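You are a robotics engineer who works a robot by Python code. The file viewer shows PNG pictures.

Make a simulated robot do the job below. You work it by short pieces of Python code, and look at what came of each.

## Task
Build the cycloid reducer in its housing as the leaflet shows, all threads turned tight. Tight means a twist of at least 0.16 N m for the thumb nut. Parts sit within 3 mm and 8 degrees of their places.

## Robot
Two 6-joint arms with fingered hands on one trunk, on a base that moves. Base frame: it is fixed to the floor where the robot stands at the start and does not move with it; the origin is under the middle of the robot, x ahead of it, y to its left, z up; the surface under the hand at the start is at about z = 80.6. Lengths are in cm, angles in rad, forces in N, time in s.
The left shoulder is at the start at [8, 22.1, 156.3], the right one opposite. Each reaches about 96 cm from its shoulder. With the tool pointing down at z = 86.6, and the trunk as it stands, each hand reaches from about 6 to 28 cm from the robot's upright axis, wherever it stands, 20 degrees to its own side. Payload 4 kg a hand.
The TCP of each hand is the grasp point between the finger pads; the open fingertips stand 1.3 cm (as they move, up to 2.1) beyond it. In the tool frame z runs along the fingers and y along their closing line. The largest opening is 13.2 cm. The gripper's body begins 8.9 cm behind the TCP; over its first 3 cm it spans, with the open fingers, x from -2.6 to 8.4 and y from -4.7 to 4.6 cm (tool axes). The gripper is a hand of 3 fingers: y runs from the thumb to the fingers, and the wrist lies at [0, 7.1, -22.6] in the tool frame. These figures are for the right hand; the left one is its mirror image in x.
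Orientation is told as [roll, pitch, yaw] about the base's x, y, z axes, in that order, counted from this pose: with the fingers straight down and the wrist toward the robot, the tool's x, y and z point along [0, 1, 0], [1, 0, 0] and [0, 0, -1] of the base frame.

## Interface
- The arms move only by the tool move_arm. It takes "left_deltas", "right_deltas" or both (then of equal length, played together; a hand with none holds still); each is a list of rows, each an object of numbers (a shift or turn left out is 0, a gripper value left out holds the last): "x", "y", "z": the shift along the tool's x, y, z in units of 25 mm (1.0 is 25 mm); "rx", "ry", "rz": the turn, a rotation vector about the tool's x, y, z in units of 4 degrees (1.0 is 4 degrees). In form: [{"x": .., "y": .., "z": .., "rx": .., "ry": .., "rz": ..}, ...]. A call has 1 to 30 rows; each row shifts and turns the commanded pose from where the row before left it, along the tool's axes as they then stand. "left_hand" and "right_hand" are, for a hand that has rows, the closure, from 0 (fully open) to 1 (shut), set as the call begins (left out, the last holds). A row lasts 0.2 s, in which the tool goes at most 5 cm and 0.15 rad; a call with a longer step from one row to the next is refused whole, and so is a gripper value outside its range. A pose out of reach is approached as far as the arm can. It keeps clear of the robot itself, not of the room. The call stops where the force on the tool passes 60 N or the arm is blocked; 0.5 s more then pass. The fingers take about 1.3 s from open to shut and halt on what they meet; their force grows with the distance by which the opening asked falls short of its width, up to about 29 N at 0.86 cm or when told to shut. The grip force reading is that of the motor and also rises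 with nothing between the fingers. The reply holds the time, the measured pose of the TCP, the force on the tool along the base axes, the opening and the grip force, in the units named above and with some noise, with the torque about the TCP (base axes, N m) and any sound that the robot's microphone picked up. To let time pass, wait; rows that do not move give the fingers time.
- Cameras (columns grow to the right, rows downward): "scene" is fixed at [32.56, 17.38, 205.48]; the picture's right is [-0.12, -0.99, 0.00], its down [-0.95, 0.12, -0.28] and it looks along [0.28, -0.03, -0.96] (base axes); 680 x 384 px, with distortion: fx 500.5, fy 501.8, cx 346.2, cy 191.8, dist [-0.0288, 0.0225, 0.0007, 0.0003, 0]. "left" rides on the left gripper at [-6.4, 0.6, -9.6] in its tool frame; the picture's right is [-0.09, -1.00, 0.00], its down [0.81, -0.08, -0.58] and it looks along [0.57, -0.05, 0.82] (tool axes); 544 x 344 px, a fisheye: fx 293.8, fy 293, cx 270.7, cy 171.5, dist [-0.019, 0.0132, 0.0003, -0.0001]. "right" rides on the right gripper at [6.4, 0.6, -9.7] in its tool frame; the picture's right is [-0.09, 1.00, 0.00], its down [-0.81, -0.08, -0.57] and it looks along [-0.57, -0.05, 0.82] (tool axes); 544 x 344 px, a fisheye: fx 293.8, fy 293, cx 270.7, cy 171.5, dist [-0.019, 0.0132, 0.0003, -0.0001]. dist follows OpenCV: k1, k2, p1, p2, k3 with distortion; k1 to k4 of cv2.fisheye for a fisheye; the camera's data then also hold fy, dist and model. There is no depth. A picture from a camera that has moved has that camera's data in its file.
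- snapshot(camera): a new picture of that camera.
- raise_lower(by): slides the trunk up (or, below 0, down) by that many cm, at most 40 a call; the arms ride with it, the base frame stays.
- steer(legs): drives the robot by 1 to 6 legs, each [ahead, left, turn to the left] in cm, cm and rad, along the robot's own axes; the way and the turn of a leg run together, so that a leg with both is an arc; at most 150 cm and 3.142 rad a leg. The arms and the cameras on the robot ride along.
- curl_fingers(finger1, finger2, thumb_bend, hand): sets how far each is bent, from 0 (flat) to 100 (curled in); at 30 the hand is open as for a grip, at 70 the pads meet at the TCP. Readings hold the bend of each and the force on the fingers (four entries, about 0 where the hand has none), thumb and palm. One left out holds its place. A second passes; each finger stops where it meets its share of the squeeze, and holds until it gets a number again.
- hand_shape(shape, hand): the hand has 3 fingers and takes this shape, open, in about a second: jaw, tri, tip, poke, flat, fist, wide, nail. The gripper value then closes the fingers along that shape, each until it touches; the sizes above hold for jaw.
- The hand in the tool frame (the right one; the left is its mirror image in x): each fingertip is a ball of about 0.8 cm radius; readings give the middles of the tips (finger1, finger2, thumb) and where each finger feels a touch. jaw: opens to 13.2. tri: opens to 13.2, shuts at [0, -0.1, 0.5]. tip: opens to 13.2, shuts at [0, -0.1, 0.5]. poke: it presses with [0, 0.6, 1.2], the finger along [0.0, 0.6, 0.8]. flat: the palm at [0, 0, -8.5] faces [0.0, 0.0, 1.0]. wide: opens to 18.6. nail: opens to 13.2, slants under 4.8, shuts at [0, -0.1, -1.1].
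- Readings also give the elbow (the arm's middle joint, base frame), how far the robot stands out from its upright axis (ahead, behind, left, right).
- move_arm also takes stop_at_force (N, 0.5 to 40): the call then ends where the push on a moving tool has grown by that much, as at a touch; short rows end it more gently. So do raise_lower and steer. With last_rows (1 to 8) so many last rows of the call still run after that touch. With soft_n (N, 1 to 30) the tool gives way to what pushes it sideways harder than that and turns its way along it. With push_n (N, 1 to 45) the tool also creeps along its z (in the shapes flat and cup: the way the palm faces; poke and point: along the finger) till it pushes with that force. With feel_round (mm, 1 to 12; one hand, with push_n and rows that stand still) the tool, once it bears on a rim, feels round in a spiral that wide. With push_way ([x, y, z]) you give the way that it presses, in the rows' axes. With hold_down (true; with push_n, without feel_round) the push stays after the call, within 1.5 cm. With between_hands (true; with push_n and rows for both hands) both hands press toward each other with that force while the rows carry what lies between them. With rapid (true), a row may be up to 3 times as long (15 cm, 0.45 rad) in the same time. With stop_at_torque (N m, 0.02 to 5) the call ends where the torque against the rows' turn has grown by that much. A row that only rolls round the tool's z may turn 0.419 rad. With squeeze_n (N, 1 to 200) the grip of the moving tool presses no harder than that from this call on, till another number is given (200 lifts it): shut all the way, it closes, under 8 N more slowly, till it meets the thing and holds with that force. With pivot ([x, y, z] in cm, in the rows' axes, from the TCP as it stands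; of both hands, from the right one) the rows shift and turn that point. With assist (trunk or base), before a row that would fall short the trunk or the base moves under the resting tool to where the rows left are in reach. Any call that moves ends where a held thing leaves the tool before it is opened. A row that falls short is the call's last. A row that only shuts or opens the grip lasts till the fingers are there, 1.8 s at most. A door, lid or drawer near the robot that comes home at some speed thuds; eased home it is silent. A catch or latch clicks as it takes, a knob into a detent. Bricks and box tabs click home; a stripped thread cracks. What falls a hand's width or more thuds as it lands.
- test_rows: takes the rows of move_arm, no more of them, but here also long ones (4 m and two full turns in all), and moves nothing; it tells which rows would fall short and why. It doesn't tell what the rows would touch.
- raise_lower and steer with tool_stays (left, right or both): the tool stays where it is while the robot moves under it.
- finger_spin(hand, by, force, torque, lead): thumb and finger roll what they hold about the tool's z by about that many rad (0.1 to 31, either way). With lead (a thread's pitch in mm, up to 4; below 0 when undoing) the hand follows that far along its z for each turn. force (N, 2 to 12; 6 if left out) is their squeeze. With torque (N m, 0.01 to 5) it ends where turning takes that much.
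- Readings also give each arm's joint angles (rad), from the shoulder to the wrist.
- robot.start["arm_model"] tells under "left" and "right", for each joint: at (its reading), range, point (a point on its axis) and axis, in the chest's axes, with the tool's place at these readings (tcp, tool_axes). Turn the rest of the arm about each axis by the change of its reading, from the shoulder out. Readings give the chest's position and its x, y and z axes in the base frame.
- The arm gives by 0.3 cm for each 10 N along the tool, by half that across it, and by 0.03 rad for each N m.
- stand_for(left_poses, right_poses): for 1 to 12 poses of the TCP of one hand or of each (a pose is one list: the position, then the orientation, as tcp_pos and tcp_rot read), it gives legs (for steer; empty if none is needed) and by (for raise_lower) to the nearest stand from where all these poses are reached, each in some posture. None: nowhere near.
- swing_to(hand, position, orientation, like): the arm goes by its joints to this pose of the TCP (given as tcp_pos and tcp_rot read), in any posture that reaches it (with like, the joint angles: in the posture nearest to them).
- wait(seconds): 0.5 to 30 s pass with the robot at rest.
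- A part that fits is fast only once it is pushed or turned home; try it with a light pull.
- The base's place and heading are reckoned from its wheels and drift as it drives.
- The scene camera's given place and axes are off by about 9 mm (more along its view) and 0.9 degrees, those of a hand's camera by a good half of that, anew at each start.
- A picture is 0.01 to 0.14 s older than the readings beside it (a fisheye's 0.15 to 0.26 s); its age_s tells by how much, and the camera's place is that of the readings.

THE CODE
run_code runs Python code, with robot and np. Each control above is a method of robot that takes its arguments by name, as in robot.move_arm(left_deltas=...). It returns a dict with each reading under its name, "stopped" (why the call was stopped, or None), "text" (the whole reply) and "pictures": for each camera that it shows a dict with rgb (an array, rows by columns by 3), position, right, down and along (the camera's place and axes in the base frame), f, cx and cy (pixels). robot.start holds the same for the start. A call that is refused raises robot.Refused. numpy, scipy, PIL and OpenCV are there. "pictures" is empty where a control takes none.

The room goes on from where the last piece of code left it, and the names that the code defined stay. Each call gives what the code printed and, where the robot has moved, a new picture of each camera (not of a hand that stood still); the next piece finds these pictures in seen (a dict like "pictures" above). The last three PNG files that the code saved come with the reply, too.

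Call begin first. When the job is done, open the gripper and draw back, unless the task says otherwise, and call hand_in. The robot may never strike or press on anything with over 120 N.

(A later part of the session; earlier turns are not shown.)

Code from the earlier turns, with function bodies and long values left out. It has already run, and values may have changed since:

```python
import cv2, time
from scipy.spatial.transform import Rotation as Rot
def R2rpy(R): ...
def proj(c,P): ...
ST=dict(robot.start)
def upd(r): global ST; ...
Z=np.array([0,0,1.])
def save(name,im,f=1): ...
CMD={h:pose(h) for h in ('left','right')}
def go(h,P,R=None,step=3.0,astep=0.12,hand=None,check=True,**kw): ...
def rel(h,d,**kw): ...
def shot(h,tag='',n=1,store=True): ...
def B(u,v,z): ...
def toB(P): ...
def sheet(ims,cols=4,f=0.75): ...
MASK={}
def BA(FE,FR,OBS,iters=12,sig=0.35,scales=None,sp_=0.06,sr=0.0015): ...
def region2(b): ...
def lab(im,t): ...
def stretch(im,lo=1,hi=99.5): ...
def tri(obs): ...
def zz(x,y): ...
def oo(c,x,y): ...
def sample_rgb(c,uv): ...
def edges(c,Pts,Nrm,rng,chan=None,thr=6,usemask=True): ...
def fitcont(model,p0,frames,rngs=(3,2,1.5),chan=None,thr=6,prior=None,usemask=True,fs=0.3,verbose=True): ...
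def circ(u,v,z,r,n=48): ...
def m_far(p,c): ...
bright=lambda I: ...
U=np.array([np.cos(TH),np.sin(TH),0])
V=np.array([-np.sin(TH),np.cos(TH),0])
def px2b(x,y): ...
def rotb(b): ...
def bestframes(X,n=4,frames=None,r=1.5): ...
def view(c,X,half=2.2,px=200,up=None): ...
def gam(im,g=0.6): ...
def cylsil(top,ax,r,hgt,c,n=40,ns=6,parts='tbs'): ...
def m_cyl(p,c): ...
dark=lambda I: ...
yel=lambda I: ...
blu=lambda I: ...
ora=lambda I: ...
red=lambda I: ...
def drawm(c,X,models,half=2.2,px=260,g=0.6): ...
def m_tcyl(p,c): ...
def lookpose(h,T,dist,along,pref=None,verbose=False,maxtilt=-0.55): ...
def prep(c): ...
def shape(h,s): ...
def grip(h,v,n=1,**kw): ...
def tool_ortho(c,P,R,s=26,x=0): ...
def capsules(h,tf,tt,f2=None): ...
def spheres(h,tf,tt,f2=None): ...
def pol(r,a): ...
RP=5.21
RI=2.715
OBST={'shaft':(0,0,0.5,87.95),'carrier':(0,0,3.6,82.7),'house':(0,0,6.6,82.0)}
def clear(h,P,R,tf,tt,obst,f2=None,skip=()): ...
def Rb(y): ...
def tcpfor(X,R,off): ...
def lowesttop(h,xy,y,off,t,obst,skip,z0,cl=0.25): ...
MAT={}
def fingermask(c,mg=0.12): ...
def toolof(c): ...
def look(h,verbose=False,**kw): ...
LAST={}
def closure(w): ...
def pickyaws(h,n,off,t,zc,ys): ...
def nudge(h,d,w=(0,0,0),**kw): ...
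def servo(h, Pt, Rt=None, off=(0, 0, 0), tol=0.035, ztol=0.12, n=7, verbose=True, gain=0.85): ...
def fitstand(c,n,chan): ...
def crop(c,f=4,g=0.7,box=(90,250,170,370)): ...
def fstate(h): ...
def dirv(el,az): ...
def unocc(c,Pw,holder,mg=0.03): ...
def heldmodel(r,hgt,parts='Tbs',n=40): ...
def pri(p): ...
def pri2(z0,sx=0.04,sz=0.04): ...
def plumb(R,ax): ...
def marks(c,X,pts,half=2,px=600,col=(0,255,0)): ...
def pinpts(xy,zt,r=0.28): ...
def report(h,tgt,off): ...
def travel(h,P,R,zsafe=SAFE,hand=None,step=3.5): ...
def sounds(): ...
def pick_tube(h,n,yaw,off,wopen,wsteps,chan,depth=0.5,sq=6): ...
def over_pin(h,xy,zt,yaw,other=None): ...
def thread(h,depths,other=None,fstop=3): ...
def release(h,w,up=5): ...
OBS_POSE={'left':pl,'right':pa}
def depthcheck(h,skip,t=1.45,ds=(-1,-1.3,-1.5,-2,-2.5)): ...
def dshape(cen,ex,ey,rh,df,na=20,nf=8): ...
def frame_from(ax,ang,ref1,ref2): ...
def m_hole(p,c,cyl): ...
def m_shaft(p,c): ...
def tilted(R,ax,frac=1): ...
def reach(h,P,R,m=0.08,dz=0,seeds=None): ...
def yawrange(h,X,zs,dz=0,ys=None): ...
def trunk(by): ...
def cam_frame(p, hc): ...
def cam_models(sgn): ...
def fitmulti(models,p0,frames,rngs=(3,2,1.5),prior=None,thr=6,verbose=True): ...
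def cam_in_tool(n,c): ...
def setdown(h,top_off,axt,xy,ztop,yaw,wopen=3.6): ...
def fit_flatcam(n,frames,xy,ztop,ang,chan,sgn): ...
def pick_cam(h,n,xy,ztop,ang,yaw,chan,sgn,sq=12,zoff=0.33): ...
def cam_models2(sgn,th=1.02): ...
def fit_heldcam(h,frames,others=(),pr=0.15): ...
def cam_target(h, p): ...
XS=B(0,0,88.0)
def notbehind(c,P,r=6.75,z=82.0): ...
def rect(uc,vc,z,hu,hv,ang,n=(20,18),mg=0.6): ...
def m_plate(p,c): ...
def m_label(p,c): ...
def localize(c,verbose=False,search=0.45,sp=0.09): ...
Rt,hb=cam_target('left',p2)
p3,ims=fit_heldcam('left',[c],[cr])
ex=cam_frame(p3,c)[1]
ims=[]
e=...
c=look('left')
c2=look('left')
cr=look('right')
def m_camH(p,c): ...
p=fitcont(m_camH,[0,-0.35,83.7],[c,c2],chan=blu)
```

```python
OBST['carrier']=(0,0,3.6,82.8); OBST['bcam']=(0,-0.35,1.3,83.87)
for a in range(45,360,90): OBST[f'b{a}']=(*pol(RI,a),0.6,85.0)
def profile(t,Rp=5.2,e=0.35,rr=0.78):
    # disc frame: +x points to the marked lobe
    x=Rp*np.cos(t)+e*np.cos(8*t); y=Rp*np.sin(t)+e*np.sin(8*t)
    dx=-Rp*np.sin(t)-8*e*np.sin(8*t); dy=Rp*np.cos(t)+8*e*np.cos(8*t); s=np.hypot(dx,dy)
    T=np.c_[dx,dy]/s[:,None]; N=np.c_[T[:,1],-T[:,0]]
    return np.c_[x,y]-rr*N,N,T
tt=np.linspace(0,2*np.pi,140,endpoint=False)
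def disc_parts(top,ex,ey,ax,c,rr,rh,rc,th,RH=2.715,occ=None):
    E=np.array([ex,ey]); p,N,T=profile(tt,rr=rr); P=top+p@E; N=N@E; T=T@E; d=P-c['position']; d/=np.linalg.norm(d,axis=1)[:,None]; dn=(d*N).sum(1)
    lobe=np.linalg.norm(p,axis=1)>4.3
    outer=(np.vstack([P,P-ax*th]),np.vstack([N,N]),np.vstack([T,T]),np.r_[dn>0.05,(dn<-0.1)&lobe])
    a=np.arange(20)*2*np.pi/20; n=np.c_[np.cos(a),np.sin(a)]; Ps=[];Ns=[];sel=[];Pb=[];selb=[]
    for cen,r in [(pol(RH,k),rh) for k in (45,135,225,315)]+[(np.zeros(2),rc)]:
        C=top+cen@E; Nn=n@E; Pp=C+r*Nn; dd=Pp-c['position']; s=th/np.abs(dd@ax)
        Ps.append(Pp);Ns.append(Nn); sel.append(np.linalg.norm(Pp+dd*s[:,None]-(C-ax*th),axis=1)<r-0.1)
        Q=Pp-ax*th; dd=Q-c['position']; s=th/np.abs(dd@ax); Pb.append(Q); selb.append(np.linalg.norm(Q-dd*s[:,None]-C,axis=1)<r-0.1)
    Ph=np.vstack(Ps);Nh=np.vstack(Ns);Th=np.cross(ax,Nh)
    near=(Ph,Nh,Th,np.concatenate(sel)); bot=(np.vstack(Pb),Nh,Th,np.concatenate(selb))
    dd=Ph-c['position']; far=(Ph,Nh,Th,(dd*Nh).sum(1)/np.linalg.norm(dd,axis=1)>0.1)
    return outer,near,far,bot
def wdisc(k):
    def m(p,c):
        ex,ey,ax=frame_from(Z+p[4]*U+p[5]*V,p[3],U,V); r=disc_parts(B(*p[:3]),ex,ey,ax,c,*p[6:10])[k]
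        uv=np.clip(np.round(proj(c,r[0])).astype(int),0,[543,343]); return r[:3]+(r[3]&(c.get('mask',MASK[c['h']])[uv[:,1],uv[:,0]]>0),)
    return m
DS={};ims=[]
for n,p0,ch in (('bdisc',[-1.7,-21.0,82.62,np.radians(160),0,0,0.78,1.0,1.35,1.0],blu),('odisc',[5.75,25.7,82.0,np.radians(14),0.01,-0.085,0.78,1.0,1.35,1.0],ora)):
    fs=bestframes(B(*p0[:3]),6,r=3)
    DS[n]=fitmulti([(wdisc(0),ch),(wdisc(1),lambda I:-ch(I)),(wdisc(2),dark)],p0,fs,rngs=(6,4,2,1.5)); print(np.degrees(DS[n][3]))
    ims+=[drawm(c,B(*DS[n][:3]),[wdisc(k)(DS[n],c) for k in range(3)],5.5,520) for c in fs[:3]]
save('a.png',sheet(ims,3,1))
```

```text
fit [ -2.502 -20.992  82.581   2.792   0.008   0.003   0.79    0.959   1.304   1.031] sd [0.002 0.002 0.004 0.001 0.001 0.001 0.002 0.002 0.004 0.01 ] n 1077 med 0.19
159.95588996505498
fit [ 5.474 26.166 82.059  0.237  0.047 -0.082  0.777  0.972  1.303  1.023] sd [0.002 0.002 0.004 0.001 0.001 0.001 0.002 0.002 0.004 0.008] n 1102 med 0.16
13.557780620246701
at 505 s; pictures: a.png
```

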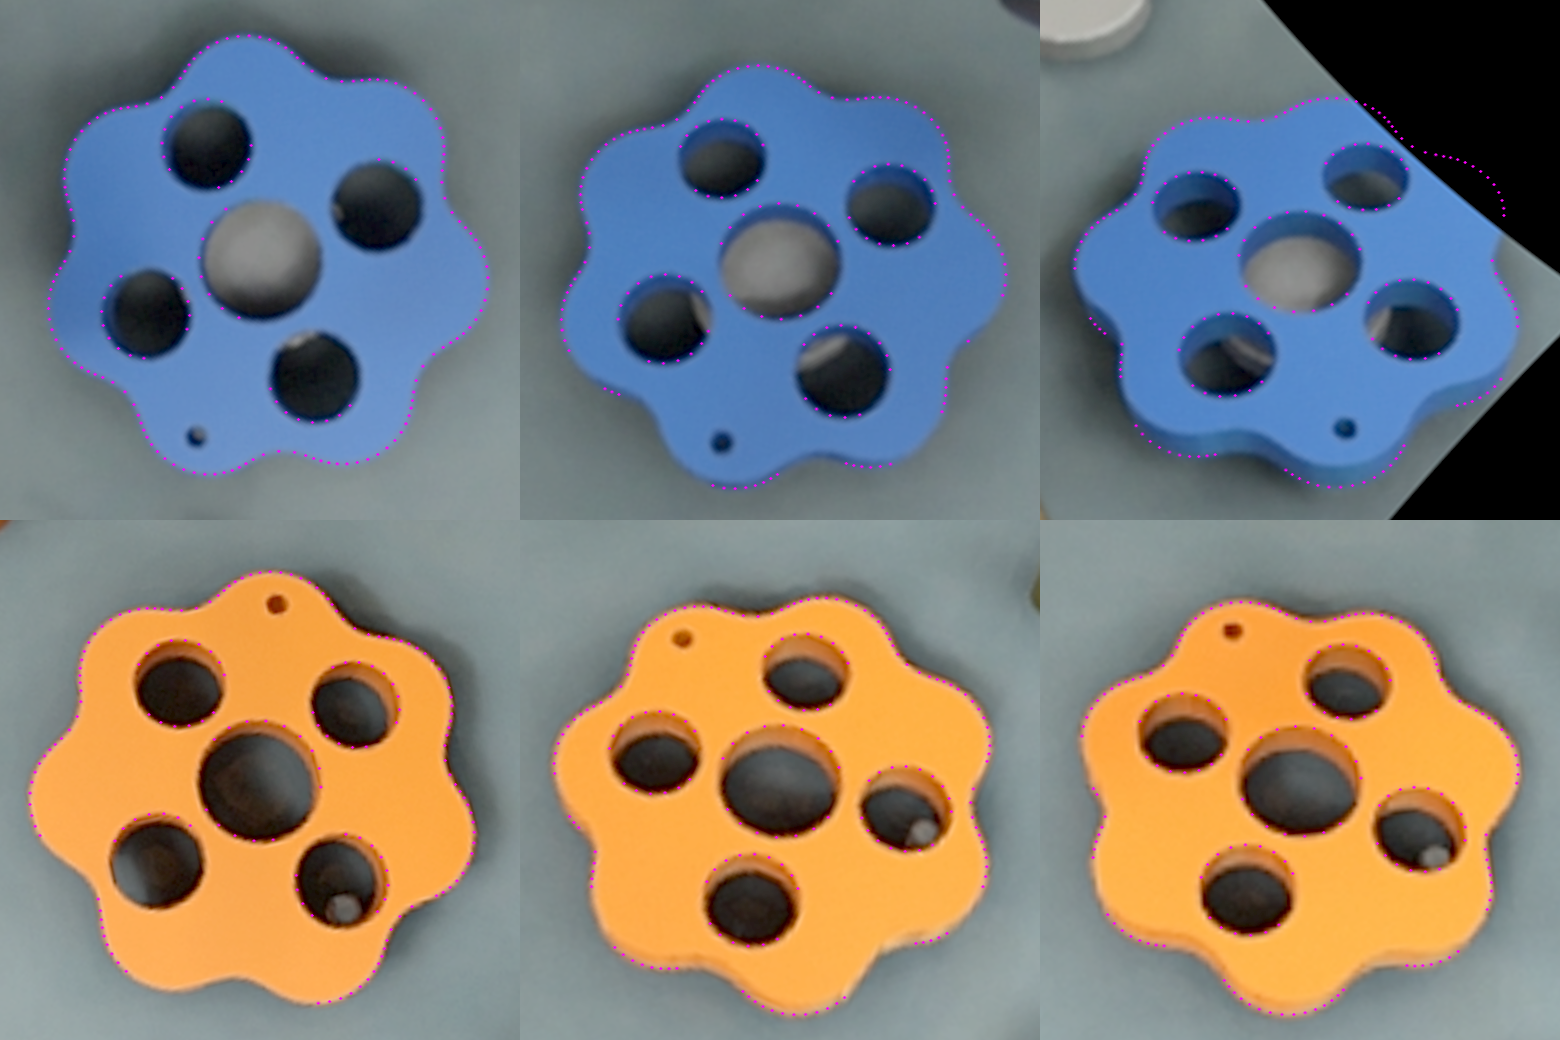

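```python
for a in range(0,360,45): OBST[f'p{a}']=(*pol(RP,a),0.37,84.7 if a%90 else (85.7 if a%180==0 else 86.2))
tf_=np.linspace(0,2*np.pi,1400,endpoint=False); OFFC,OFFN,_=profile(tf_,rr=0.785-0.8)
def contacts(phi,s):
    # phi: direction of tool +y in the disc frame; lateral axis l = y turned by +90 deg
    y=np.array([np.cos(phi),np.sin(phi)]); l=np.array([-y[1],y[0]]); a=OFFC@l; b=OFFC@y; out=[]
    for x,sg in ((s+1.2,1),(s-1.2,1),(s,-1)):
        k=np.where((np.abs(a-x)<0.03)&(b*sg>0))[0]; k=k[np.argmax(b[k]*sg)]
        out.append((b[k],np.degrees(np.arctan2(OFFN[k]@l,sg*OFFN[k]@y))))
    return out
def disc_grip(h,cen,markdeg,yaw,s,ztop,zoff,dt=0,ax=None):
    R=Rb(yaw); ct=contacts(np.radians(yaw-markdeg),s)   # tool x = +l for both hands
    mid=((ct[0][0]+ct[1][0])/2+ct[2][0])/2
    off=np.array([-s,-mid,zoff])
    f1,f2=(ct[0][0]-mid,ct[1][0]-mid) if h=='right' else (ct[1][0]-mid,ct[0][0]-mid)
    return R,off,(f1+dt,mid-ct[2][0]+dt,f2+dt),[round(c[1]) for c in ct]
def disc_depth(h,cen,markdeg,yaw,s,z0,zoff=0.3,cl=0.08):
    R,off,(f1,t,f2),ang=disc_grip(h,cen,markdeg,yaw,s,0,zoff)
    ob={k:v for k,v in OBST.items() if k[0]=='p' or k=='house'}
    for z in np.arange(z0+3,z0-0.01,-0.2):
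        if clear(h,tcpfor(B(*cen,z),R,off),R,f1,t,ob,f2=f2)[0]<cl: return round(z+0.2-z0,1),ang
    return 0,ang
t0=time.time()
for yaw in range(70,300,5):
    o=[(disc_depth('right',(0,-0.35),90,yaw,s,83.8),s) for s in (-0.9,-0.45,0,0.45,0.9)]
    print(yaw,' | '.join(f'{d[0]} {d[1]}' for d,s in o))
print(time.time()-t0)
```

```text
70 3.2 [-20, -10, -32] | 3.2 [-8, 1, -19] | 3.2 [2, 12, -8] | 3.2 [13, 19, 3] | 3.2 [24, -29, 14]
75 3.2 [-13, -3, -39] | 3.2 [-2, 7, -27] | 3.2 [9, 14, -14] | 3.2 [20, -33, -3] | 3.2 [33, -29, 7]
80 3.2 [-6, 1, -5] | 3.2 [5, 9, -34] | 3.2 [15, -36, -22] | 3.2 [28, -34, -10] | 2.8 [41, -22, 0]
85 3.2 [1, 4, 18] | 3.2 [11, -37, -5] | 3.2 [23, -40, -29] | 3.2 [36, -27, -18] | 3.2 [51, -14, -6]
90 3.2 [7, -33, 13] | 3.2 [18, -45, 23] | 3.2 [31, -31, -4] | 3.2 [45, -18, -23] | 3.2 [33, -7, -13]
95 3.2 [14, -51, 6] | 3.2 [27, -36, 18] | 3.2 [40, -23, 29] | 3.2 [37, -11, 5] | 3.2 [-4, -1, -18]
100 2.8 [22, -41, 0] | 3.2 [34, -28, 10] | 3.2 [36, -15, 22] | 3.2 [-9, -5, 34] | 3.2 [-1, 6, 5]
105 3.2 [29, -33, -7] | 3.2 [33, -20, 3] | 3.2 [-14, -9, 14] | 3.2 [-7, 2, 27] | 3.2 [3, 13, 39]
110 3.2 [29, -24, -14] | 3.2 [-19, -13, -3] | 3.2 [-12, -2, 8] | 3.2 [-1, 8, 19] | 3.2 [10, 20, 32]
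115 3.2 [-24, -18, -22] | 3.2 [-17, -7, -10] | 3.2 [-6, 4, 1] | 2.2 [5, 15, 12] | 2.2 [16, 26, 24]
120 3.2 [-22, -12, -30] | 3.0 [-11, 0, -17] | 2.2 [0, 10, -5] | 2.2 [12, 20, 5] | 1.8 [23, -18, 16]
125 3.2 [-15, -5, -38] | 2.2 [-4, 5, -25] | 2.2 [7, 15, -13] | 1.8 [18, -20, -1] | 1.8 [31, -31, 9]
130 2.2 [-8, 0, -26] | 2.2 [3, 10, -32] | 2.0 [13, -20, -20] | 1.8 [26, -36, -8] | 2.2 [38, -24, 2]
135 2.2 [-2, 4, 19] | 2.2 [9, -16, -24] | 2.2 [21, -42, -27] | 2.2 [33, -28, -15] | 2.2 [48, -16, -4]
140 1.8 [5, -12, 15] | 2.2 [16, -47, 24] | 2.2 [28, -33, -21] | 2.2 [43, -20, -22] | 2.8 [50, -9, -10]
145 1.6 [12, -53, 8] | 2.2 [24, -38, 20] | 2.2 [37, -25, 29] | 2.8 [47, -13, -18] | 3.2 [-3, -2, -17]
150 2.2 [20, -44, 1] | 2.2 [32, -30, 12] | 2.8 [42, -17, 25] | 3.2 [-7, -6, 34] | 3.2 [-3, 4, -14]
155 2.2 [28, -35, -5] | 2.6 [37, -22, 5] | 3.2 [-11, -11, 17] | 3.2 [-8, 0, 29] | 3.2 [2, 12, 39]
160 2.6 [32, -27, -12] | 3.2 [-14, -15, -1] | 3.2 [-14, -4, 10] | 3.2 [-3, 7, 21] | 3.2 [8, 18, 34]
165 3.2 [-17, -20, -19] | 3.2 [-19, -9, -7] | 3.2 [-8, 2, 2] | 3.2 [3, 13, 14] | 2.8 [15, 25, 26]
170 3.2 [-24, -14, -27] | 3.2 [-13, -2, -15] | 3.2 [-2, 9, -3] | 2.8 [10, 20, 6] | 3.0 [21, 11, 18]
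175 3.2 [-18, -7, -35] | 3.2 [-6, 3, -22] | 3.0 [5, 14, -11] | 2.8 [16, 8, 0] | 3.2 [28, -32, 11]
180 3.2 [-10, -1, -37] | 3.2 [0, 9, -30] | 3.2 [12, 7, -18] | 3.2 [23, -37, -6] | 3.2 [36, -26, 4]
185 2.8 [-4, 3, 17] | 3.2 [7, 4, -33] | 3.2 [18, -43, -25] | 3.2 [31, -31, -14] | 3.2 [46, -18, -2]
190 2.8 [3, 1, 16] | 3.2 [14, -48, 21] | 3.2 [26, -36, -28] | 3.2 [40, -23, -20] | 3.2 [54, -11, -9]
195 3.2 [10, -53, 10] | 3.2 [21, -41, 21] | 3.2 [35, -27, 25] | 3.2 [48, -15, -23] | 3.2 [5, -4, -15]
200 3.2 [17, -47, 3] | 3.2 [30, -32, 15] | 2.8 [42, -20, 26] | 2.8 [6, -8, 30] | 3.2 [-4, 3, -18]
205 3.2 [25, -37, -3] | 2.6 [37, -25, 7] | 2.2 [8, -12, 19] | 2.2 [-9, -2, 31] | 2.8 [0, 9, 33]
210 2.6 [32, -30, -10] | 2.2 [9, -17, 0] | 2.2 [-15, -6, 12] | 2.2 [-5, 5, 24] | 1.8 [6, 16, 36]
215 2.2 [9, -22, -17] | 2.2 [-20, -11, -6] | 2.2 [-10, 1, 4] | 1.8 [1, 12, 16] | 1.8 [13, 23, 28]
220 2.2 [-25, -15, -25] | 2.2 [-15, -4, -13] | 2.0 [-3, 7, -2] | 1.8 [8, 18, 9] | 2.2 [19, 22, 21]
225 2.2 [-20, -9, -33] | 2.2 [-8, 2, -20] | 2.2 [3, 13, -9] | 2.2 [14, 17, 2] | 2.2 [25, -31, 13]
230 1.8 [-13, -2, -39] | 2.0 [-1, 8, -28] | 2.2 [10, 13, -16] | 2.2 [21, -36, -4] | 2.2 [34, -28, 6]
235 1.8 [-5, 2, 10] | 2.2 [6, 9, -34] | 2.2 [16, -41, -23] | 2.2 [29, -33, -11] | 3.2 [43, -21, 0]
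240 2.2 [1, 4, 18] | 2.2 [12, -43, 12] | 2.2 [24, -38, -29] | 3.0 [38, -25, -18] | 3.2 [52, -13, -7]
245 2.2 [8, -43, 12] | 2.2 [19, -44, 23] | 3.0 [33, -30, 14] | 3.2 [46, -17, -24] | 3.2 [21, -6, -13]
250 3.2 [15, -50, 5] | 3.2 [28, -35, 16] | 3.2 [41, -22, 28] | 3.2 [27, -10, 16] | 3.2 [-4, 0, -19]
255 3.2 [23, -40, -1] | 3.2 [35, -27, 9] | 3.2 [30, -14, 21] | 3.2 [-10, -4, 33] | 3.2 [0, 7, 16]
260 3.2 [30, -32, -8] | 3.2 [29, -19, 2] | 3.2 [-15, -8, 14] | 3.2 [-6, 3, 26] | 0 [4, 14, 38]
265 3.2 [25, -24, -15] | 3.2 [-20, -12, -4] | 3.2 [-12, -1, 6] | 3.2 [0, 10, 19] | 3.2 [11, 22, 31]
270 3.2 [-25, -17, -23] | 3.2 [-17, -6, -11] | 3.2 [-5, 5, 0] | 3.2 [6, 17, 11] | 3.2 [17, 25, 23]
275 3.2 [-22, -11, -31] | 3.2 [-10, 0, -19] | 3.2 [1, 12, -6] | 3.2 [12, 20, 4] | 3.2 [24, -25, 15]
280 0 [-14, -4, -38] | 3.2 [-3, 6, -26] | 3.2 [8, 15, -14] | 3.2 [19, -29, -2] | 3.2 [32, -30, 8]
285 3.2 [-7, 0, -16] | 3.2 [4, 10, -33] | 3.2 [14, -30, -21] | 3.2 [27, -35, -9] | 3.2 [40, -23, 1]
290 3.2 [0, 4, 19] | 3.2 [10, -27, -16] | 3.2 [22, -41, -28] | 3.2 [35, -28, -16] | 3.2 [50, -15, -5]
295 3.2 [6, -21, 13] | 3.2 [17, -46, 24] | 3.0 [30, -33, -14] | 2.2 [44, -19, -23] | 2.2 [43, -8, -12]
0.5094549655914307
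at 505 s; pictures: none, as the robot has not moved
```

```python
go('left',B(-4,16,93),Rb(-160),hand=0)
bd=DS['bdisc']; MAT['bdisc']=(bd[0],bd[1],4.8,82.6); MAT['odisc']=(5.47,26.17,4.8,82.45)
go('right',B(-3,-21,92),Rb(150))
print(yawrange('right',B(bd[0],bd[1],82.6),(0,5)),yawrange('right',B(0,0,84),(0,6)))
R,off,(f1,t,f2),ang=disc_grip('right',bd[:2],160,160,0,0,0.0); print(off,f1,t,f2,ang)
XD=B(bd[0],bd[1],82.6)
for y in (160,140,125): print(y,clear('right',tcpfor(XD,Rb(y),off),Rb(y),f1+0.6,t+0.6,MAT,f2=f2+0.6,skip=('bdisc',)))
wo=2*t-1.6+1.4
go('right',tcpfor(XD+Z*3,R,off),R,hand=closure(wo),step=2)
c,e=servo('right',XD+Z*1.8,R,off,tol=0.08,ztol=0.2,n=3)
def wd(n,k): return lambda p,c:wdisc(k)(np.r_[p[:6],0.785,0.97,1.31,1.02],c)
def fit_wdisc(n,frames,ch,rngs=(4,2,1.5),sz=0.1,st=0.02):
    p0=DS[n][:6].copy()
    p=fitmulti([(wd(n,0),ch),(wd(n,1),lambda I:-ch(I)),(wd(n,2),dark)],p0,frames,rngs=rngs,prior=lambda p:np.r_[(p[2]-p0[2])/sz,(p[4:]-p0[4:])/st]); print('  mark dir',np.degrees(p[3]))
    return p,[drawm(c,B(*p[:3]),[wd(n,k)(p,c) for k in range(3)],6.5,600) for c in frames]
p,ims=fit_wdisc('bdisc',[c],blu); fstate('right'); save('a.png',ims[0])
```

```text
(60, 170) (75, 195)
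[ 0.    -0.188  0.   ] 5.0534750526057 5.053475052605698 5.053475052605697 [31, -31, -4]
160 (0.39, 'rol6')
140 (0.5, 'mat')
125 (0.5, 'mat')
  servo 0 err uvz [ 0.042  0.038 -1.231] w [-0.002 -0.002  0.003] n (23, 31)
  servo 1 err uvz [0.045 0.066 0.04 ] w [-0.001 -0.002  0.004] n (22, 25)
fit [ -2.487 -20.978  82.562   2.791   0.003   0.008] sd [0.003 0.003 0.007 0.001 0.002 0.002] n 197 med 0.16
  mark dir 159.92778844774483
  w 9.99 gf 0.0 ff [0.0, 0.0, 0.0, 0.1, 0.0, 0.1] tips [[1.21, 5.76, 0.55], [-1.13, 5.79, 0.52], [0.05, -5.96, 0.38]] F [0.0, -0.06, -0.21]
at 512 s; pictures: scene, right, left, a.png
```

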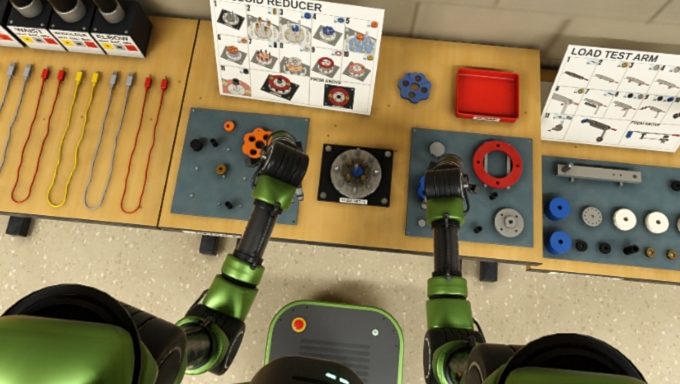

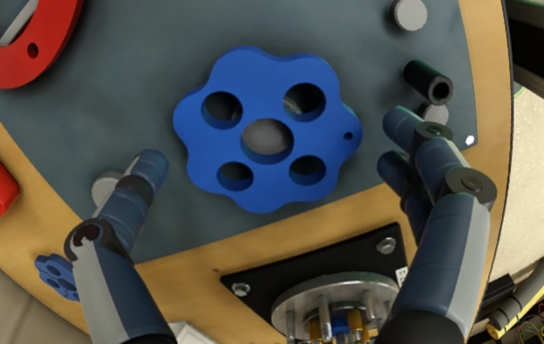

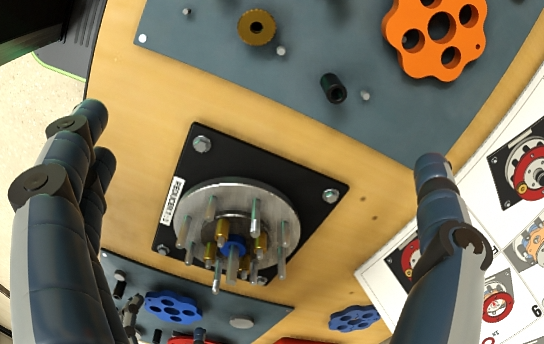

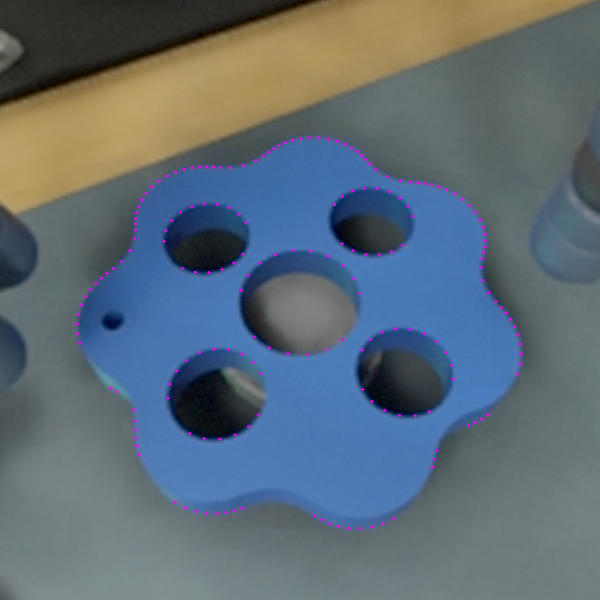

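```python
grip('right',closure(9.3),n=2)
r=rel('right',e+[0,0,-1.8],step=0.3,stop_at_force=3); c,e=report('right',XD,off)
for w in (8.6,7.9): grip('right',closure(w),n=2,squeeze_n=10); fstate('right')
c=look('right'); p,ims=fit_wdisc('bdisc',[c],blu)
offh=c['TR'].T@(B(*p[:3])-c['TP']); print(offh)
rel('right',[0,0,0.5],step=0.25); fstate('right')
R2=Rot.from_rotvec([0,0,np.radians(-35)]).as_matrix()@CMD['right'][1]
Pc=CMD['right'][0]+CMD['right'][1]@offh
go('right',tcpfor(Pc,R2,offh),R2,astep=0.06)
c,e=servo('right',XD+Z*0.4,None,offh,tol=0.1,ztol=0.15,n=3)
r=rel('right',[0,0,e[2]-0.45],step=0.08,stop_at_force=2.5); c,e=report('right',XD,offh)
grip('right',closure(9.6),n=2); rel('right',[0,0,2.5],step=0.6); c=look('right')
DS['bdisc'][3]=np.radians(125); p,im2=fit_wdisc('bdisc',[c],blu); DS['bdisc'][:6]=p
save('a.png',np.hstack(ims+im2))
```

```text
err uvz [-0.075 -0.077  0.033] F [0.08, 0.26, 0.1] ff [0.0, 0.0, 0.0, 0.0, 0.0, 0.1] w 9.11
  w 8.53 gf 0.0 ff [0.0, 0.0, 0.0, 0.0, 0.0, 0.1] tips [[1.23, 5.08, 0.52], [-1.31, 5.16, 0.48], [-0.03, -5.24, 0.42]] F [0.1, -0.19, -0.26]
  w 7.92 gf 1.6 ff [2.2, 1.6, 0.0, 0.0, 3.6, 0.0] tips [[1.21, 5.01, 0.54], [-1.19, 4.83, 0.46], [0.01, -4.84, 0.28]] F [0.04, 0.05, 0.0]
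fit [ -2.497 -20.983  82.577   2.792   0.007   0.007] sd [0.003 0.003 0.006 0.001 0.001 0.001] n 176 med 0.15
  mark dir 159.96941490435884
[ 0.042 -0.103 -0.004]
  w 7.94 gf 1.3 ff [1.9, 1.2, 0.1, 0.1, 2.7, 0.0] tips [[1.21, 5.01, 0.54], [-1.19, 4.83, 0.46], [0.01, -4.84, 0.28]] F [-0.2, -0.9, -1.2]
  servo 0 err uvz [ 0.12  -0.106 -0.156] w [0. 0. 0.] n (8, 28)
  servo 1 err uvz [ 0.018 -0.002 -0.04 ] w [0. 0. 0.] n (7, 28)
  err uvz [ 0.002 -0.022  0.089] F [0.04, 0.05, 0.32] ff [1.7, 1.1, 0.0, 0.0, 2.8, 0.1] w 7.94
fit [ -2.513 -20.984  82.544   2.182   0.007   0.004] sd [0.003 0.003 0.007 0.001 0.002 0.002] n 198 med 0.14
  mark dir 125.01777548788617
at 528 s; pictures: scene, right, a.png
```

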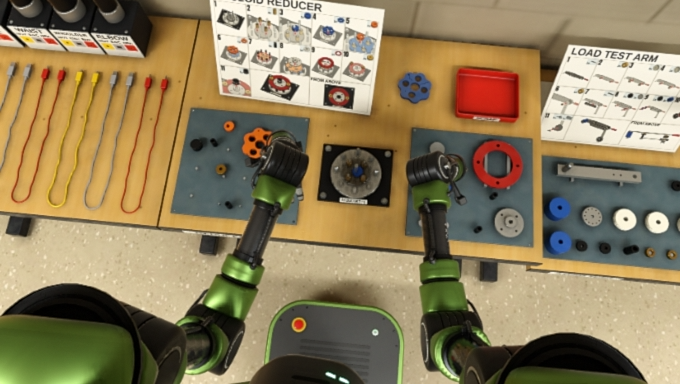

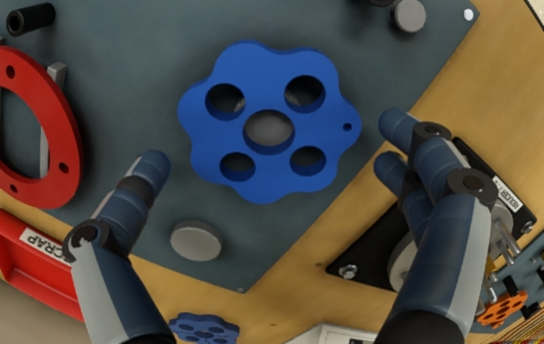

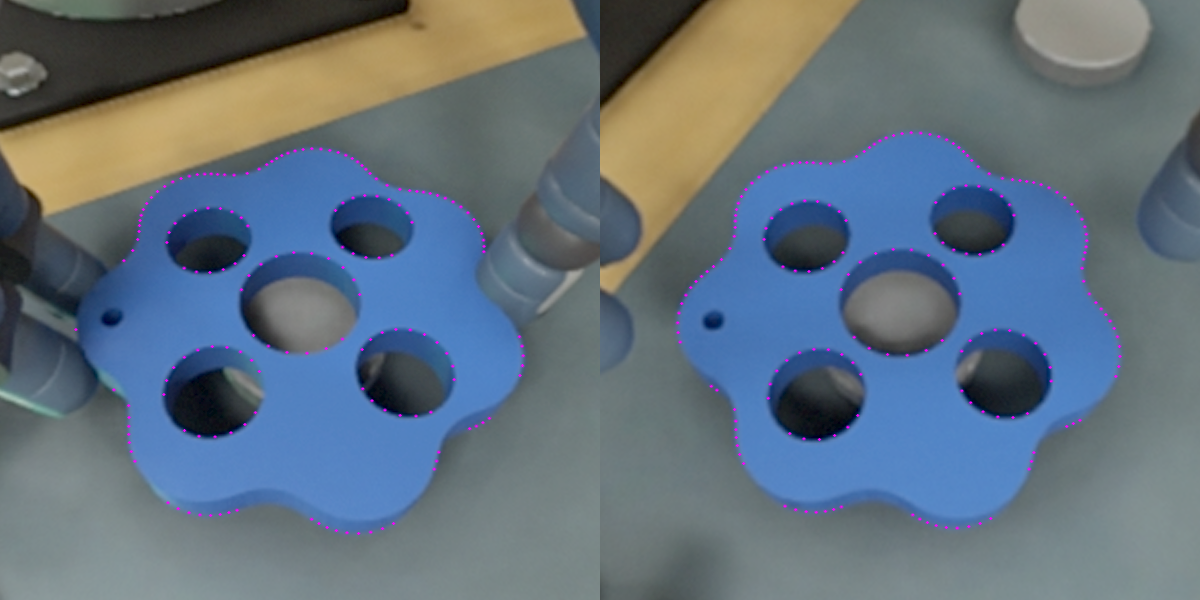

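```python
def curl(h,f1=None,f2=None,th=None):
    a={k:float(v) for k,v in (('finger1',f1),('finger2',f2),('thumb_bend',th)) if v is not None}
    r=upd(robot.curl_fingers(hand=h,**a)); print('  bend',ST[h+'_bend'],end=''); fstate(h)
    if r['stopped']: print(r['stopped'])
rel('right',[0,0,1.0])
curl('right',40,12,40); curl('right',43,12,43); curl('right',39,12,39)
c=look('right'); save('a.png',gam(c['rgb']),1.5); print(ST['text'])
```

```text
bend [40.0, 31.0, 39.0]  w 10.16 gf 0.1 ff [0.0, 0.1, 0.0, 0.0, 0.0, 0.0] tips [[1.25, 5.71, 0.49], [-1.21, 7.38, 0.12], [-0.03, -5.9, 0.41]] F [0.04, -0.19, -0.13]
  bend [43.0, 22.0, 42.0]  w 9.27 gf 0.1 ff [0.0, 0.1, 0.0, 0.0, 0.1, 0.0] tips [[1.16, 5.29, 0.56], [-1.25, 8.25, 0.03], [0.04, -5.35, 0.47]] F [0.07, -0.04, -0.07]
  bend [39.0, 13.0, 39.0]  w 10.47 gf 0.1 ff [0.0, 0.0, 0.1, 0.0, 0.0, 0.0] tips [[1.17, 5.9, 0.49], [-1.18, 9.22, -0.49], [-0.02, -6.0, 0.43]] F [-0.12, -0.05, 0.38]
t: 532.4
left_tcp_pos: [72.15, 25.42, 93.09]
left_tcp_rot: [0.001, -0.002, -3.004]
left_ft_force: [-0.7, -0.2, -1.0]
left_mean force: [0.38, 0.04, 0.01]
left_wrist_torque: [0.01, 0.02, 0.0]
left_gripper_width: 13.16
left_grip_force: 0.1
left_shape: jaw
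left_bend: [30.0, 30.0, 28.0]
left_finger forces: [0.0, 0.0, 0.1, 0.0, 0.0, 0.1]
left_fingertips: [[-1.22, 7.43, 0.48], [1.21, 7.43, 0.5], [-0.08, -7.46, 0.44]]
left_joint angles: [-0.279, -0.044, 0.0, 1.784, -0.421, -1.176, -2.463]
left_elbow: [34.84, 40.88, 113.58]
right_tcp_pos: [66.1, -10.81, 85.91]
right_tcp_rot: [-0.001, -0.001, 1.969]
right_ft_force: [0.1, -0.1, -0.3]
right_mean force: [-0.25, -0.11, 0.2]
right_wrist_torque: [0.04, 0.03, 0.01]
right_gripper_width: 10.47
right_grip_force: 0.2
right_shape: fingers
right_bend: [39.0, 13.0, 39.0]
right_finger forces: [0.0, 0.0, 0.0, 0.1, 0.0, 0.1]
right_fingertips: [[1.17, 5.9, 0.49], [-1.18, 9.22, -0.49], [-0.02, -6.0, 0.43]]
right_joint angles: [-0.136, 0.051, 0.0, 1.473, -0.651, -1.234, -1.913]
right_elbow: [29.23, -1.75, 114.13]
trunk travel left (down, up): [-76.6, 7.4]
robot x, y, heading: [20.1, 21.79, -0.215]
stands out: [58.4, 29.0, 30.9, 30.2]
chest position: [20.59, 21.91, 151.31]
chest axes: [[0.9776, -0.2103, -0.0019], [0.2103, 0.9776, 0.0001], [0.0018, -0.0005, 1.0]]
at 532 s; pictures: scene, right, a.png
```

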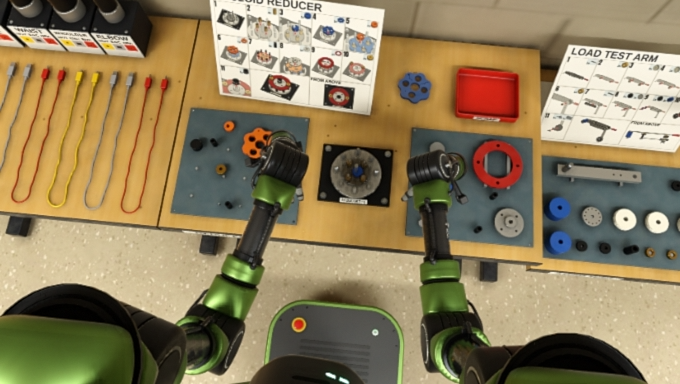

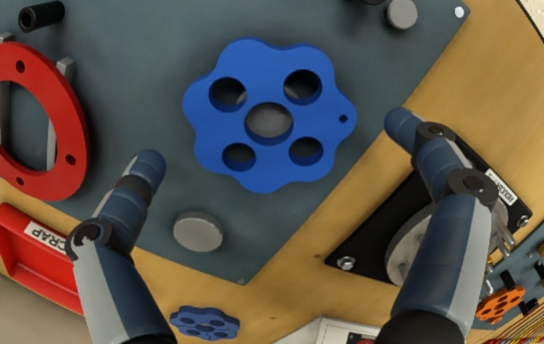

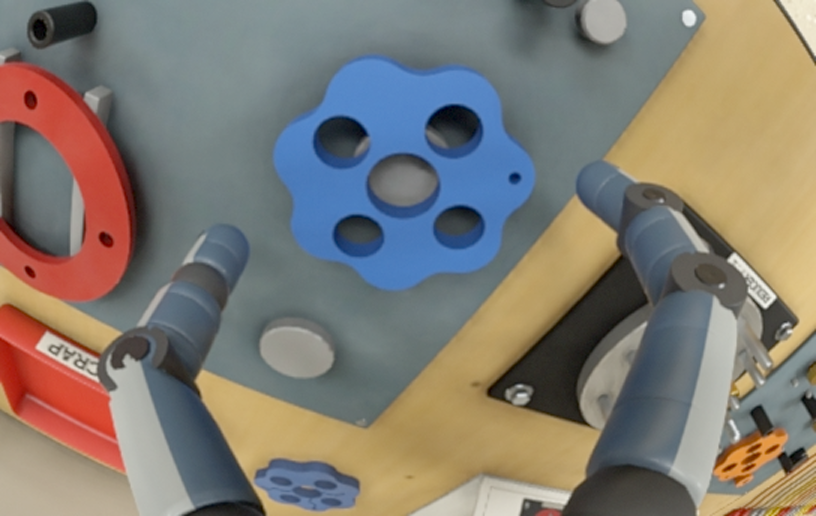

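```python
bd=DS['bdisc']; XD=B(bd[0],bd[1],82.58)
R=Rb(np.degrees(bd[3])+25.7-6.6); off=np.array([0.64,0.33,0.05])
print(clear('right',tcpfor(XD,R,off),R,5.9,6.0,MAT,f2=9.2,skip=('bdisc',)))
go('right',tcpfor(XD+Z*1.8,R,off),R,step=1)
c,e=servo('right',XD+Z*1.8,R,off,tol=0.07,ztol=0.2,n=4,verbose=False)
r=rel('right',e+[0,0,-1.8],step=0.3,stop_at_force=3)
c,e=servo('right',XD,R,off,tol=0.05,ztol=0.1,n=5)
curl('right',43,None,43); curl('right',52,None,52); print(ST.get('right_touch'))
c=look('right'); p,ims=fit_wdisc('bdisc',[c],blu,sz=0.3,st=0.1)
def tdisc(k):
    def m(p,c):
        hc=c.get('holder',c); top,ex,ey,ax=cam_frame(p,hc); r=disc_parts(top,ex,ey,ax,c,0.785,0.97,1.31,1.02)[k]
        return r[:3]+(r[3]&unocc(c,r[0],hc,0.15),)
    return m
def w2t(p,c):
    ex,ey,ax=frame_from(Z+p[4]*U+p[5]*V,p[3],U,V); R=c['TR']; a=R.T@ax; e=R.T@ex
    return np.r_[R.T@(B(*p[:3])-c['TP']),-a[0]/a[2],-a[1]/a[2],np.arctan2(e[1],e[0])]
def fit_tdisc(p0,frames,ch,rngs=(4,2,1.5),draw=True):
    p=fitmulti([(tdisc(0),ch),(tdisc(1),lambda I:-ch(I)),(tdisc(3),lambda I:-ch(I))],p0,frames,rngs=rngs)
    return p,[drawm(c,cam_frame(p,c.get('holder',c))[0],[tdisc(k)(p,c) for k in (0,1,3)],6.5,600) for c in frames if draw]
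pd0=w2t(p,c); print(pd0)
rel('right',[0,0,0.6],step=0.2); c=look('right'); fstate('right'); pd,im2=fit_tdisc(pd0,[c],blu)
save('a.png',np.hstack(ims+im2))
```

```text
(0.53, 'mat')
  servo 0 err uvz [-0.038 -0.036 -0.047] w [ 0.     0.    -0.002] n (6, 14)
  servo 1 err uvz [-0.01  -0.005 -0.011] w [ 0.     0.    -0.002] n (6, 14)
  bend [43.0, 13.0, 42.0]  w 9.24 gf 0.1 ff [0.0, 0.0, 0.0, 0.0, 0.0, 0.0] tips [[1.19, 5.31, 0.46], [-1.18, 9.22, -0.49], [0.04, -5.48, 0.39]] F [0.17, 0.23, -0.08]
  bend [42.0, 13.0, 45.0]  w 8.53 gf 6.6 ff [6.3, 0.1, 0.1, 0.0, 6.2, 0.1] tips [[1.16, 5.42, 0.49], [-1.18, 9.22, -0.49], [-0.05, -4.55, 0.49]] F [0.19, -0.04, 0.27]
[[1.08, 4.9, 0.49], None, [0.07, -3.9, 0.47]]
fit [ -2.916 -20.696  82.551   2.181   0.003   0.006] sd [0.003 0.003 0.006 0.001 0.002 0.002] n 180 med 0.17
  mark dir 124.98114389006628
[ 0.657  0.826  0.087 -0.007  0.001  1.907]
  w 8.53 gf 6.3 ff [6.5, 0.0, 0.0, 0.1, 6.4, 0.0] tips [[1.16, 5.42, 0.49], [-1.18, 9.22, -0.49], [-0.05, -4.55, 0.49]] F [-0.36, 0.07, -0.71]
fit [0.659 0.825 0.105 0.004 0.001 1.907] sd [0.003 0.004 0.006 0.002 0.002 0.001] n 174 med 0.23
at 541 s; pictures: scene, right, a.png
```

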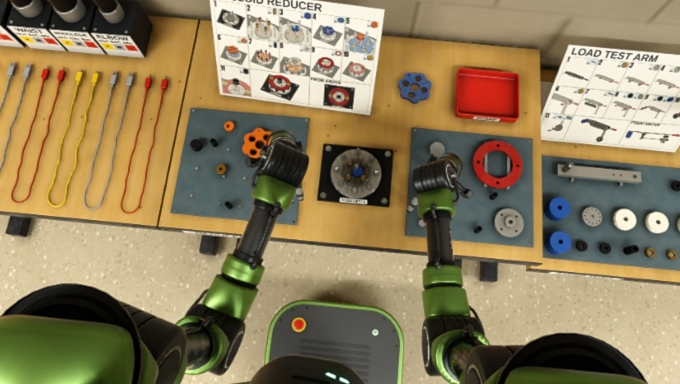

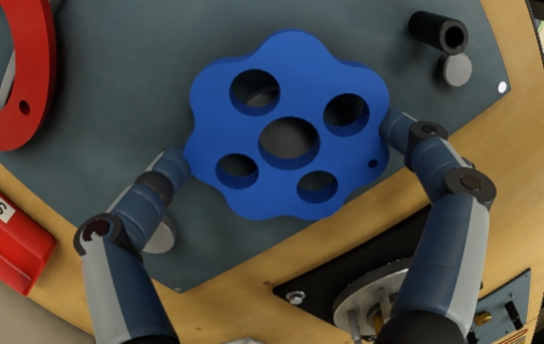

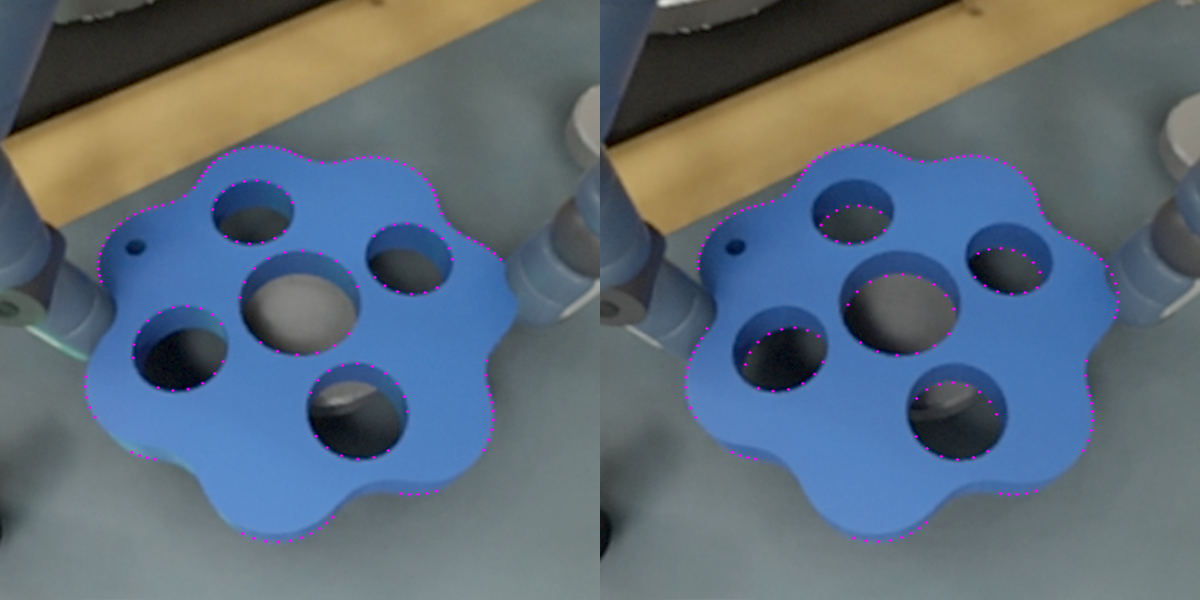

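```python
pl=lookpose('left',B(0,0,86),31,dirv(22,-80),verbose=True,maxtilt=-0.3); go('left',*pl); OBS_POSE['left']=pl
c=look('right'); pd,_=fit_tdisc(pd,[c],blu,draw=False)
def disc_target(p,markdir):
    ex,ey,ax=frame_from(np.array([p[3],p[4],-1.0]),p[5],np.array([1.,0,0]),np.array([0,1.,0]))
    Rt=np.array([markdir,np.cross(Z,markdir),Z]).T@np.array([ex,ey,ax])
    return Rt,p[:3]-ax*1.0
rel('right',[0,0,8.2],step=1.0); c=look('right'); pd,_=fit_tdisc(pd,[c],blu,draw=False)
Rt,db=disc_target(pd,V); print(np.degrees(R2rpy(Rt)),db)
XB=B(-0.02,-0.35,82.8)
go('right',tcpfor(XB+Z*7,Rt,db),Rt,step=1.5,astep=0.06)
c=look('right',True); pd,ims=fit_tdisc(pd,[c],blu); fstate('right')
Rt,db=disc_target(pd,V); t=ST['right_fingertips']
print([(d,clear('right',tcpfor(XB+Z*d,Rt,db),Rt,t[0][1],-t[2][1],OBST,f2=t[1][1])) for d in (3,2,1,0)])
print([(d,clear('right',tcpfor(XB+Z*d,Rt,db),Rt,t[0][1]+0.4,-t[2][1]+0.5,OBST,f2=t[1][1])) for d in (3,2,1,0)])
save('a.png',ims[0])
```

```text
225 [-3.669 18.104 93.333] [ 0.518 -0.669 -2.943] [ 0.168  0.178  0.     1.443  0.359 -1.438 -2.582]
fit [0.659 0.824 0.111 0.006 0.001 1.907] sd [0.003 0.004 0.006 0.001 0.002 0.001] n 173 med 0.19
fit [ 0.669  0.826  0.125  0.017 -0.003  1.906] sd [0.004 0.005 0.007 0.002 0.002 0.001] n 173 med 0.33
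[ 0.989  0.174 97.15 ] [0.652 0.829 1.125]
  loc n (21, 54) d [-0.096  0.112 -0.074] w(mrad) [-1.   0.4 -1.4] sd [0.015 0.019 0.012] med 0.34
fit [0.666 0.823 0.127 0.005 0.    1.908] sd [0.004 0.005 0.007 0.002 0.002 0.001] n 169 med 0.27
  w 8.53 gf 6.2 ff [6.5, 0.0, 0.1, 0.0, 6.2, 0.1] tips [[1.16, 5.42, 0.49], [-1.18, 9.22, -0.49], [-0.05, -4.55, 0.49]] F [-0.17, 0.42, -0.48]
[(3, (0.97, 'i135')), (2, (0.55, 'b135')), (1, (0.42, 'p135')), (0, (0.14, 'carrier'))]
[(3, (1.23, 'p90')), (2, (0.6, 'p135')), (1, (0.4, 'p135')), (0, (0.4, 'p135'))]
at 550 s; pictures: scene, right, left, a.png
```

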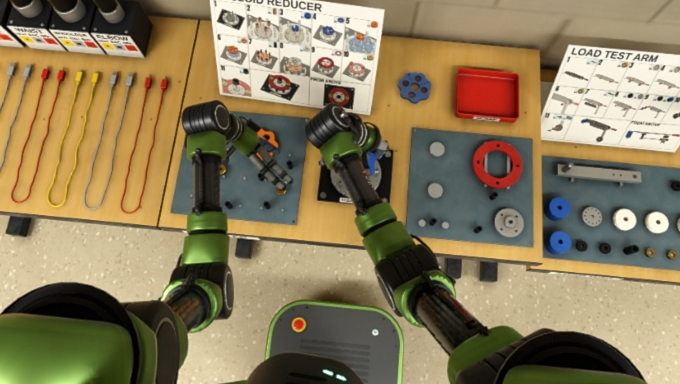

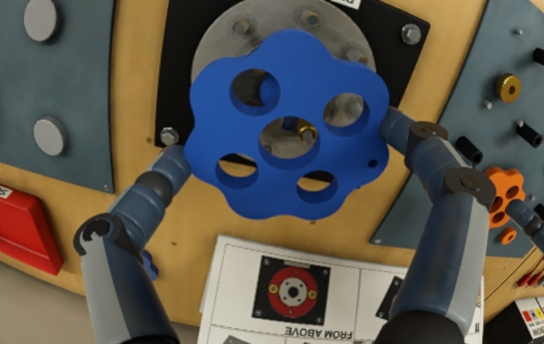

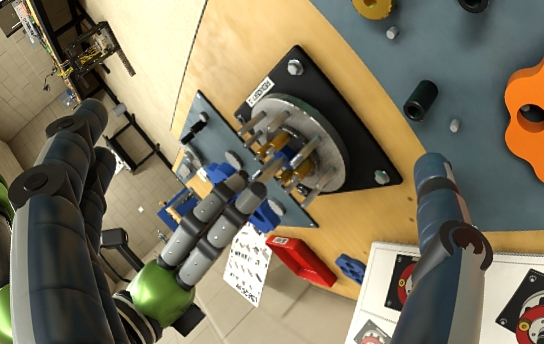

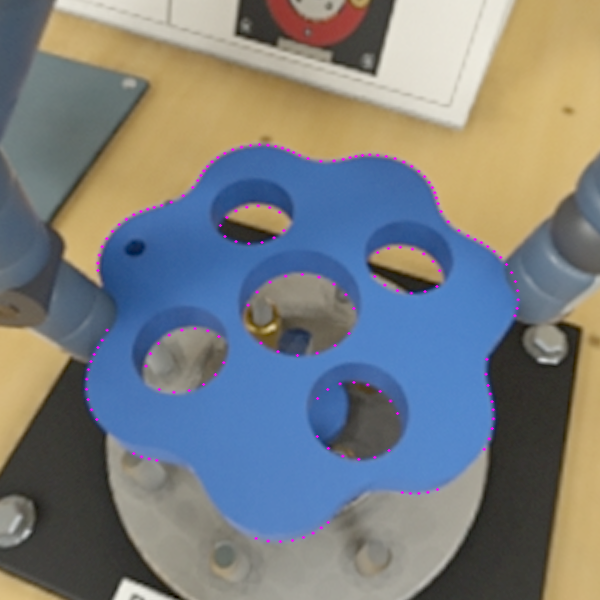

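```python
EXTRA={}
def look(h,verbose=False,**kw):
    c=prep(shot(h,store=False)); c['mask']=fingermask(c)
    if EXTRA.get(h) is not None: c['mask']=np.minimum(c['mask'],EXTRA[h])
    localize(c,verbose,**kw); LAST[h]=c; return c
def cylmask(c,top,ax,r,hgt):
    P=cylsil(top,ax,r,hgt,c,n=48)[0]; m=np.full((344,544),255,np.uint8)
    cv2.fillConvexPoly(m,cv2.convexHull(np.round(proj(c,P)).astype(np.int32)),0); return m
top,ex,ey,ax=cam_frame(pd,c); EXTRA['right']=cylmask(c,top,ax,4.95,1.0)
def dstate(h,p,ch,markdir,tgt):
    c=look(h); p,ims=fit_tdisc(p,[c],ch,rngs=(3,1.5)); top,ex,ey,ax=cam_frame(p,c)
    print('  disc bottom',toB(top-ax),'mark',np.degrees(np.arctan2(ex@V,ex@U)).round(2),'tilt',(ax@U).round(3),(ax@V).round(3),'F',ST[h+'_mean force'],'ff',ST[h+'_finger forces'],c['nloc'])
    return c,p,ims[0]
ims=[]
go('right',tcpfor(B(0,-0.2,86.3),Rt,db),Rt,step=0.4,stop_at_force=3)
c,e=servo('right',B(0,-0.2,86.1),Rt,db,tol=0.07,ztol=0.2,n=4)
c,pd,im=dstate('right',pd,blu,V,XB); ims.append(im)
r=rel('right',B(0,-0.2,84.4)-c['TP']-c['TR']@db,step=0.15,stop_at_force=3)
c,pd,im=dstate('right',pd,blu,V,XB); ims.append(im)
save('a.png',np.hstack(ims))
```

```text
servo 0 err uvz [ 0.018  0.009 -0.151] w [ 0.006 -0.001 -0.001] n (18, 53)
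fit [ 0.663  0.821  0.135  0.008 -0.007  1.907] sd [0.004 0.004 0.007 0.002 0.002 0.001] n 168 med 0.28
  disc bottom [-0.008 -0.209 86.256] mark 90.08 tilt -0.001 -0.001 F [0.47, -0.2, -0.85] ff [6.5, 0.0, 0.1, 0.0, 6.2, 0.1] (18, 53)
fit [ 0.658  0.821  0.134  0.007 -0.004  1.907] sd [0.003 0.004 0.006 0.002 0.002 0.001] n 155 med 0.23
  disc bottom [-0.05  -0.188 84.354] mark 90.1 tilt -0.001 0.002 F [-0.15, -0.31, -0.81] ff [6.5, 0.1, 0.1, 0.0, 6.4, 0.0] (11, 56)
at 557 s; pictures: scene, right, a.png
```

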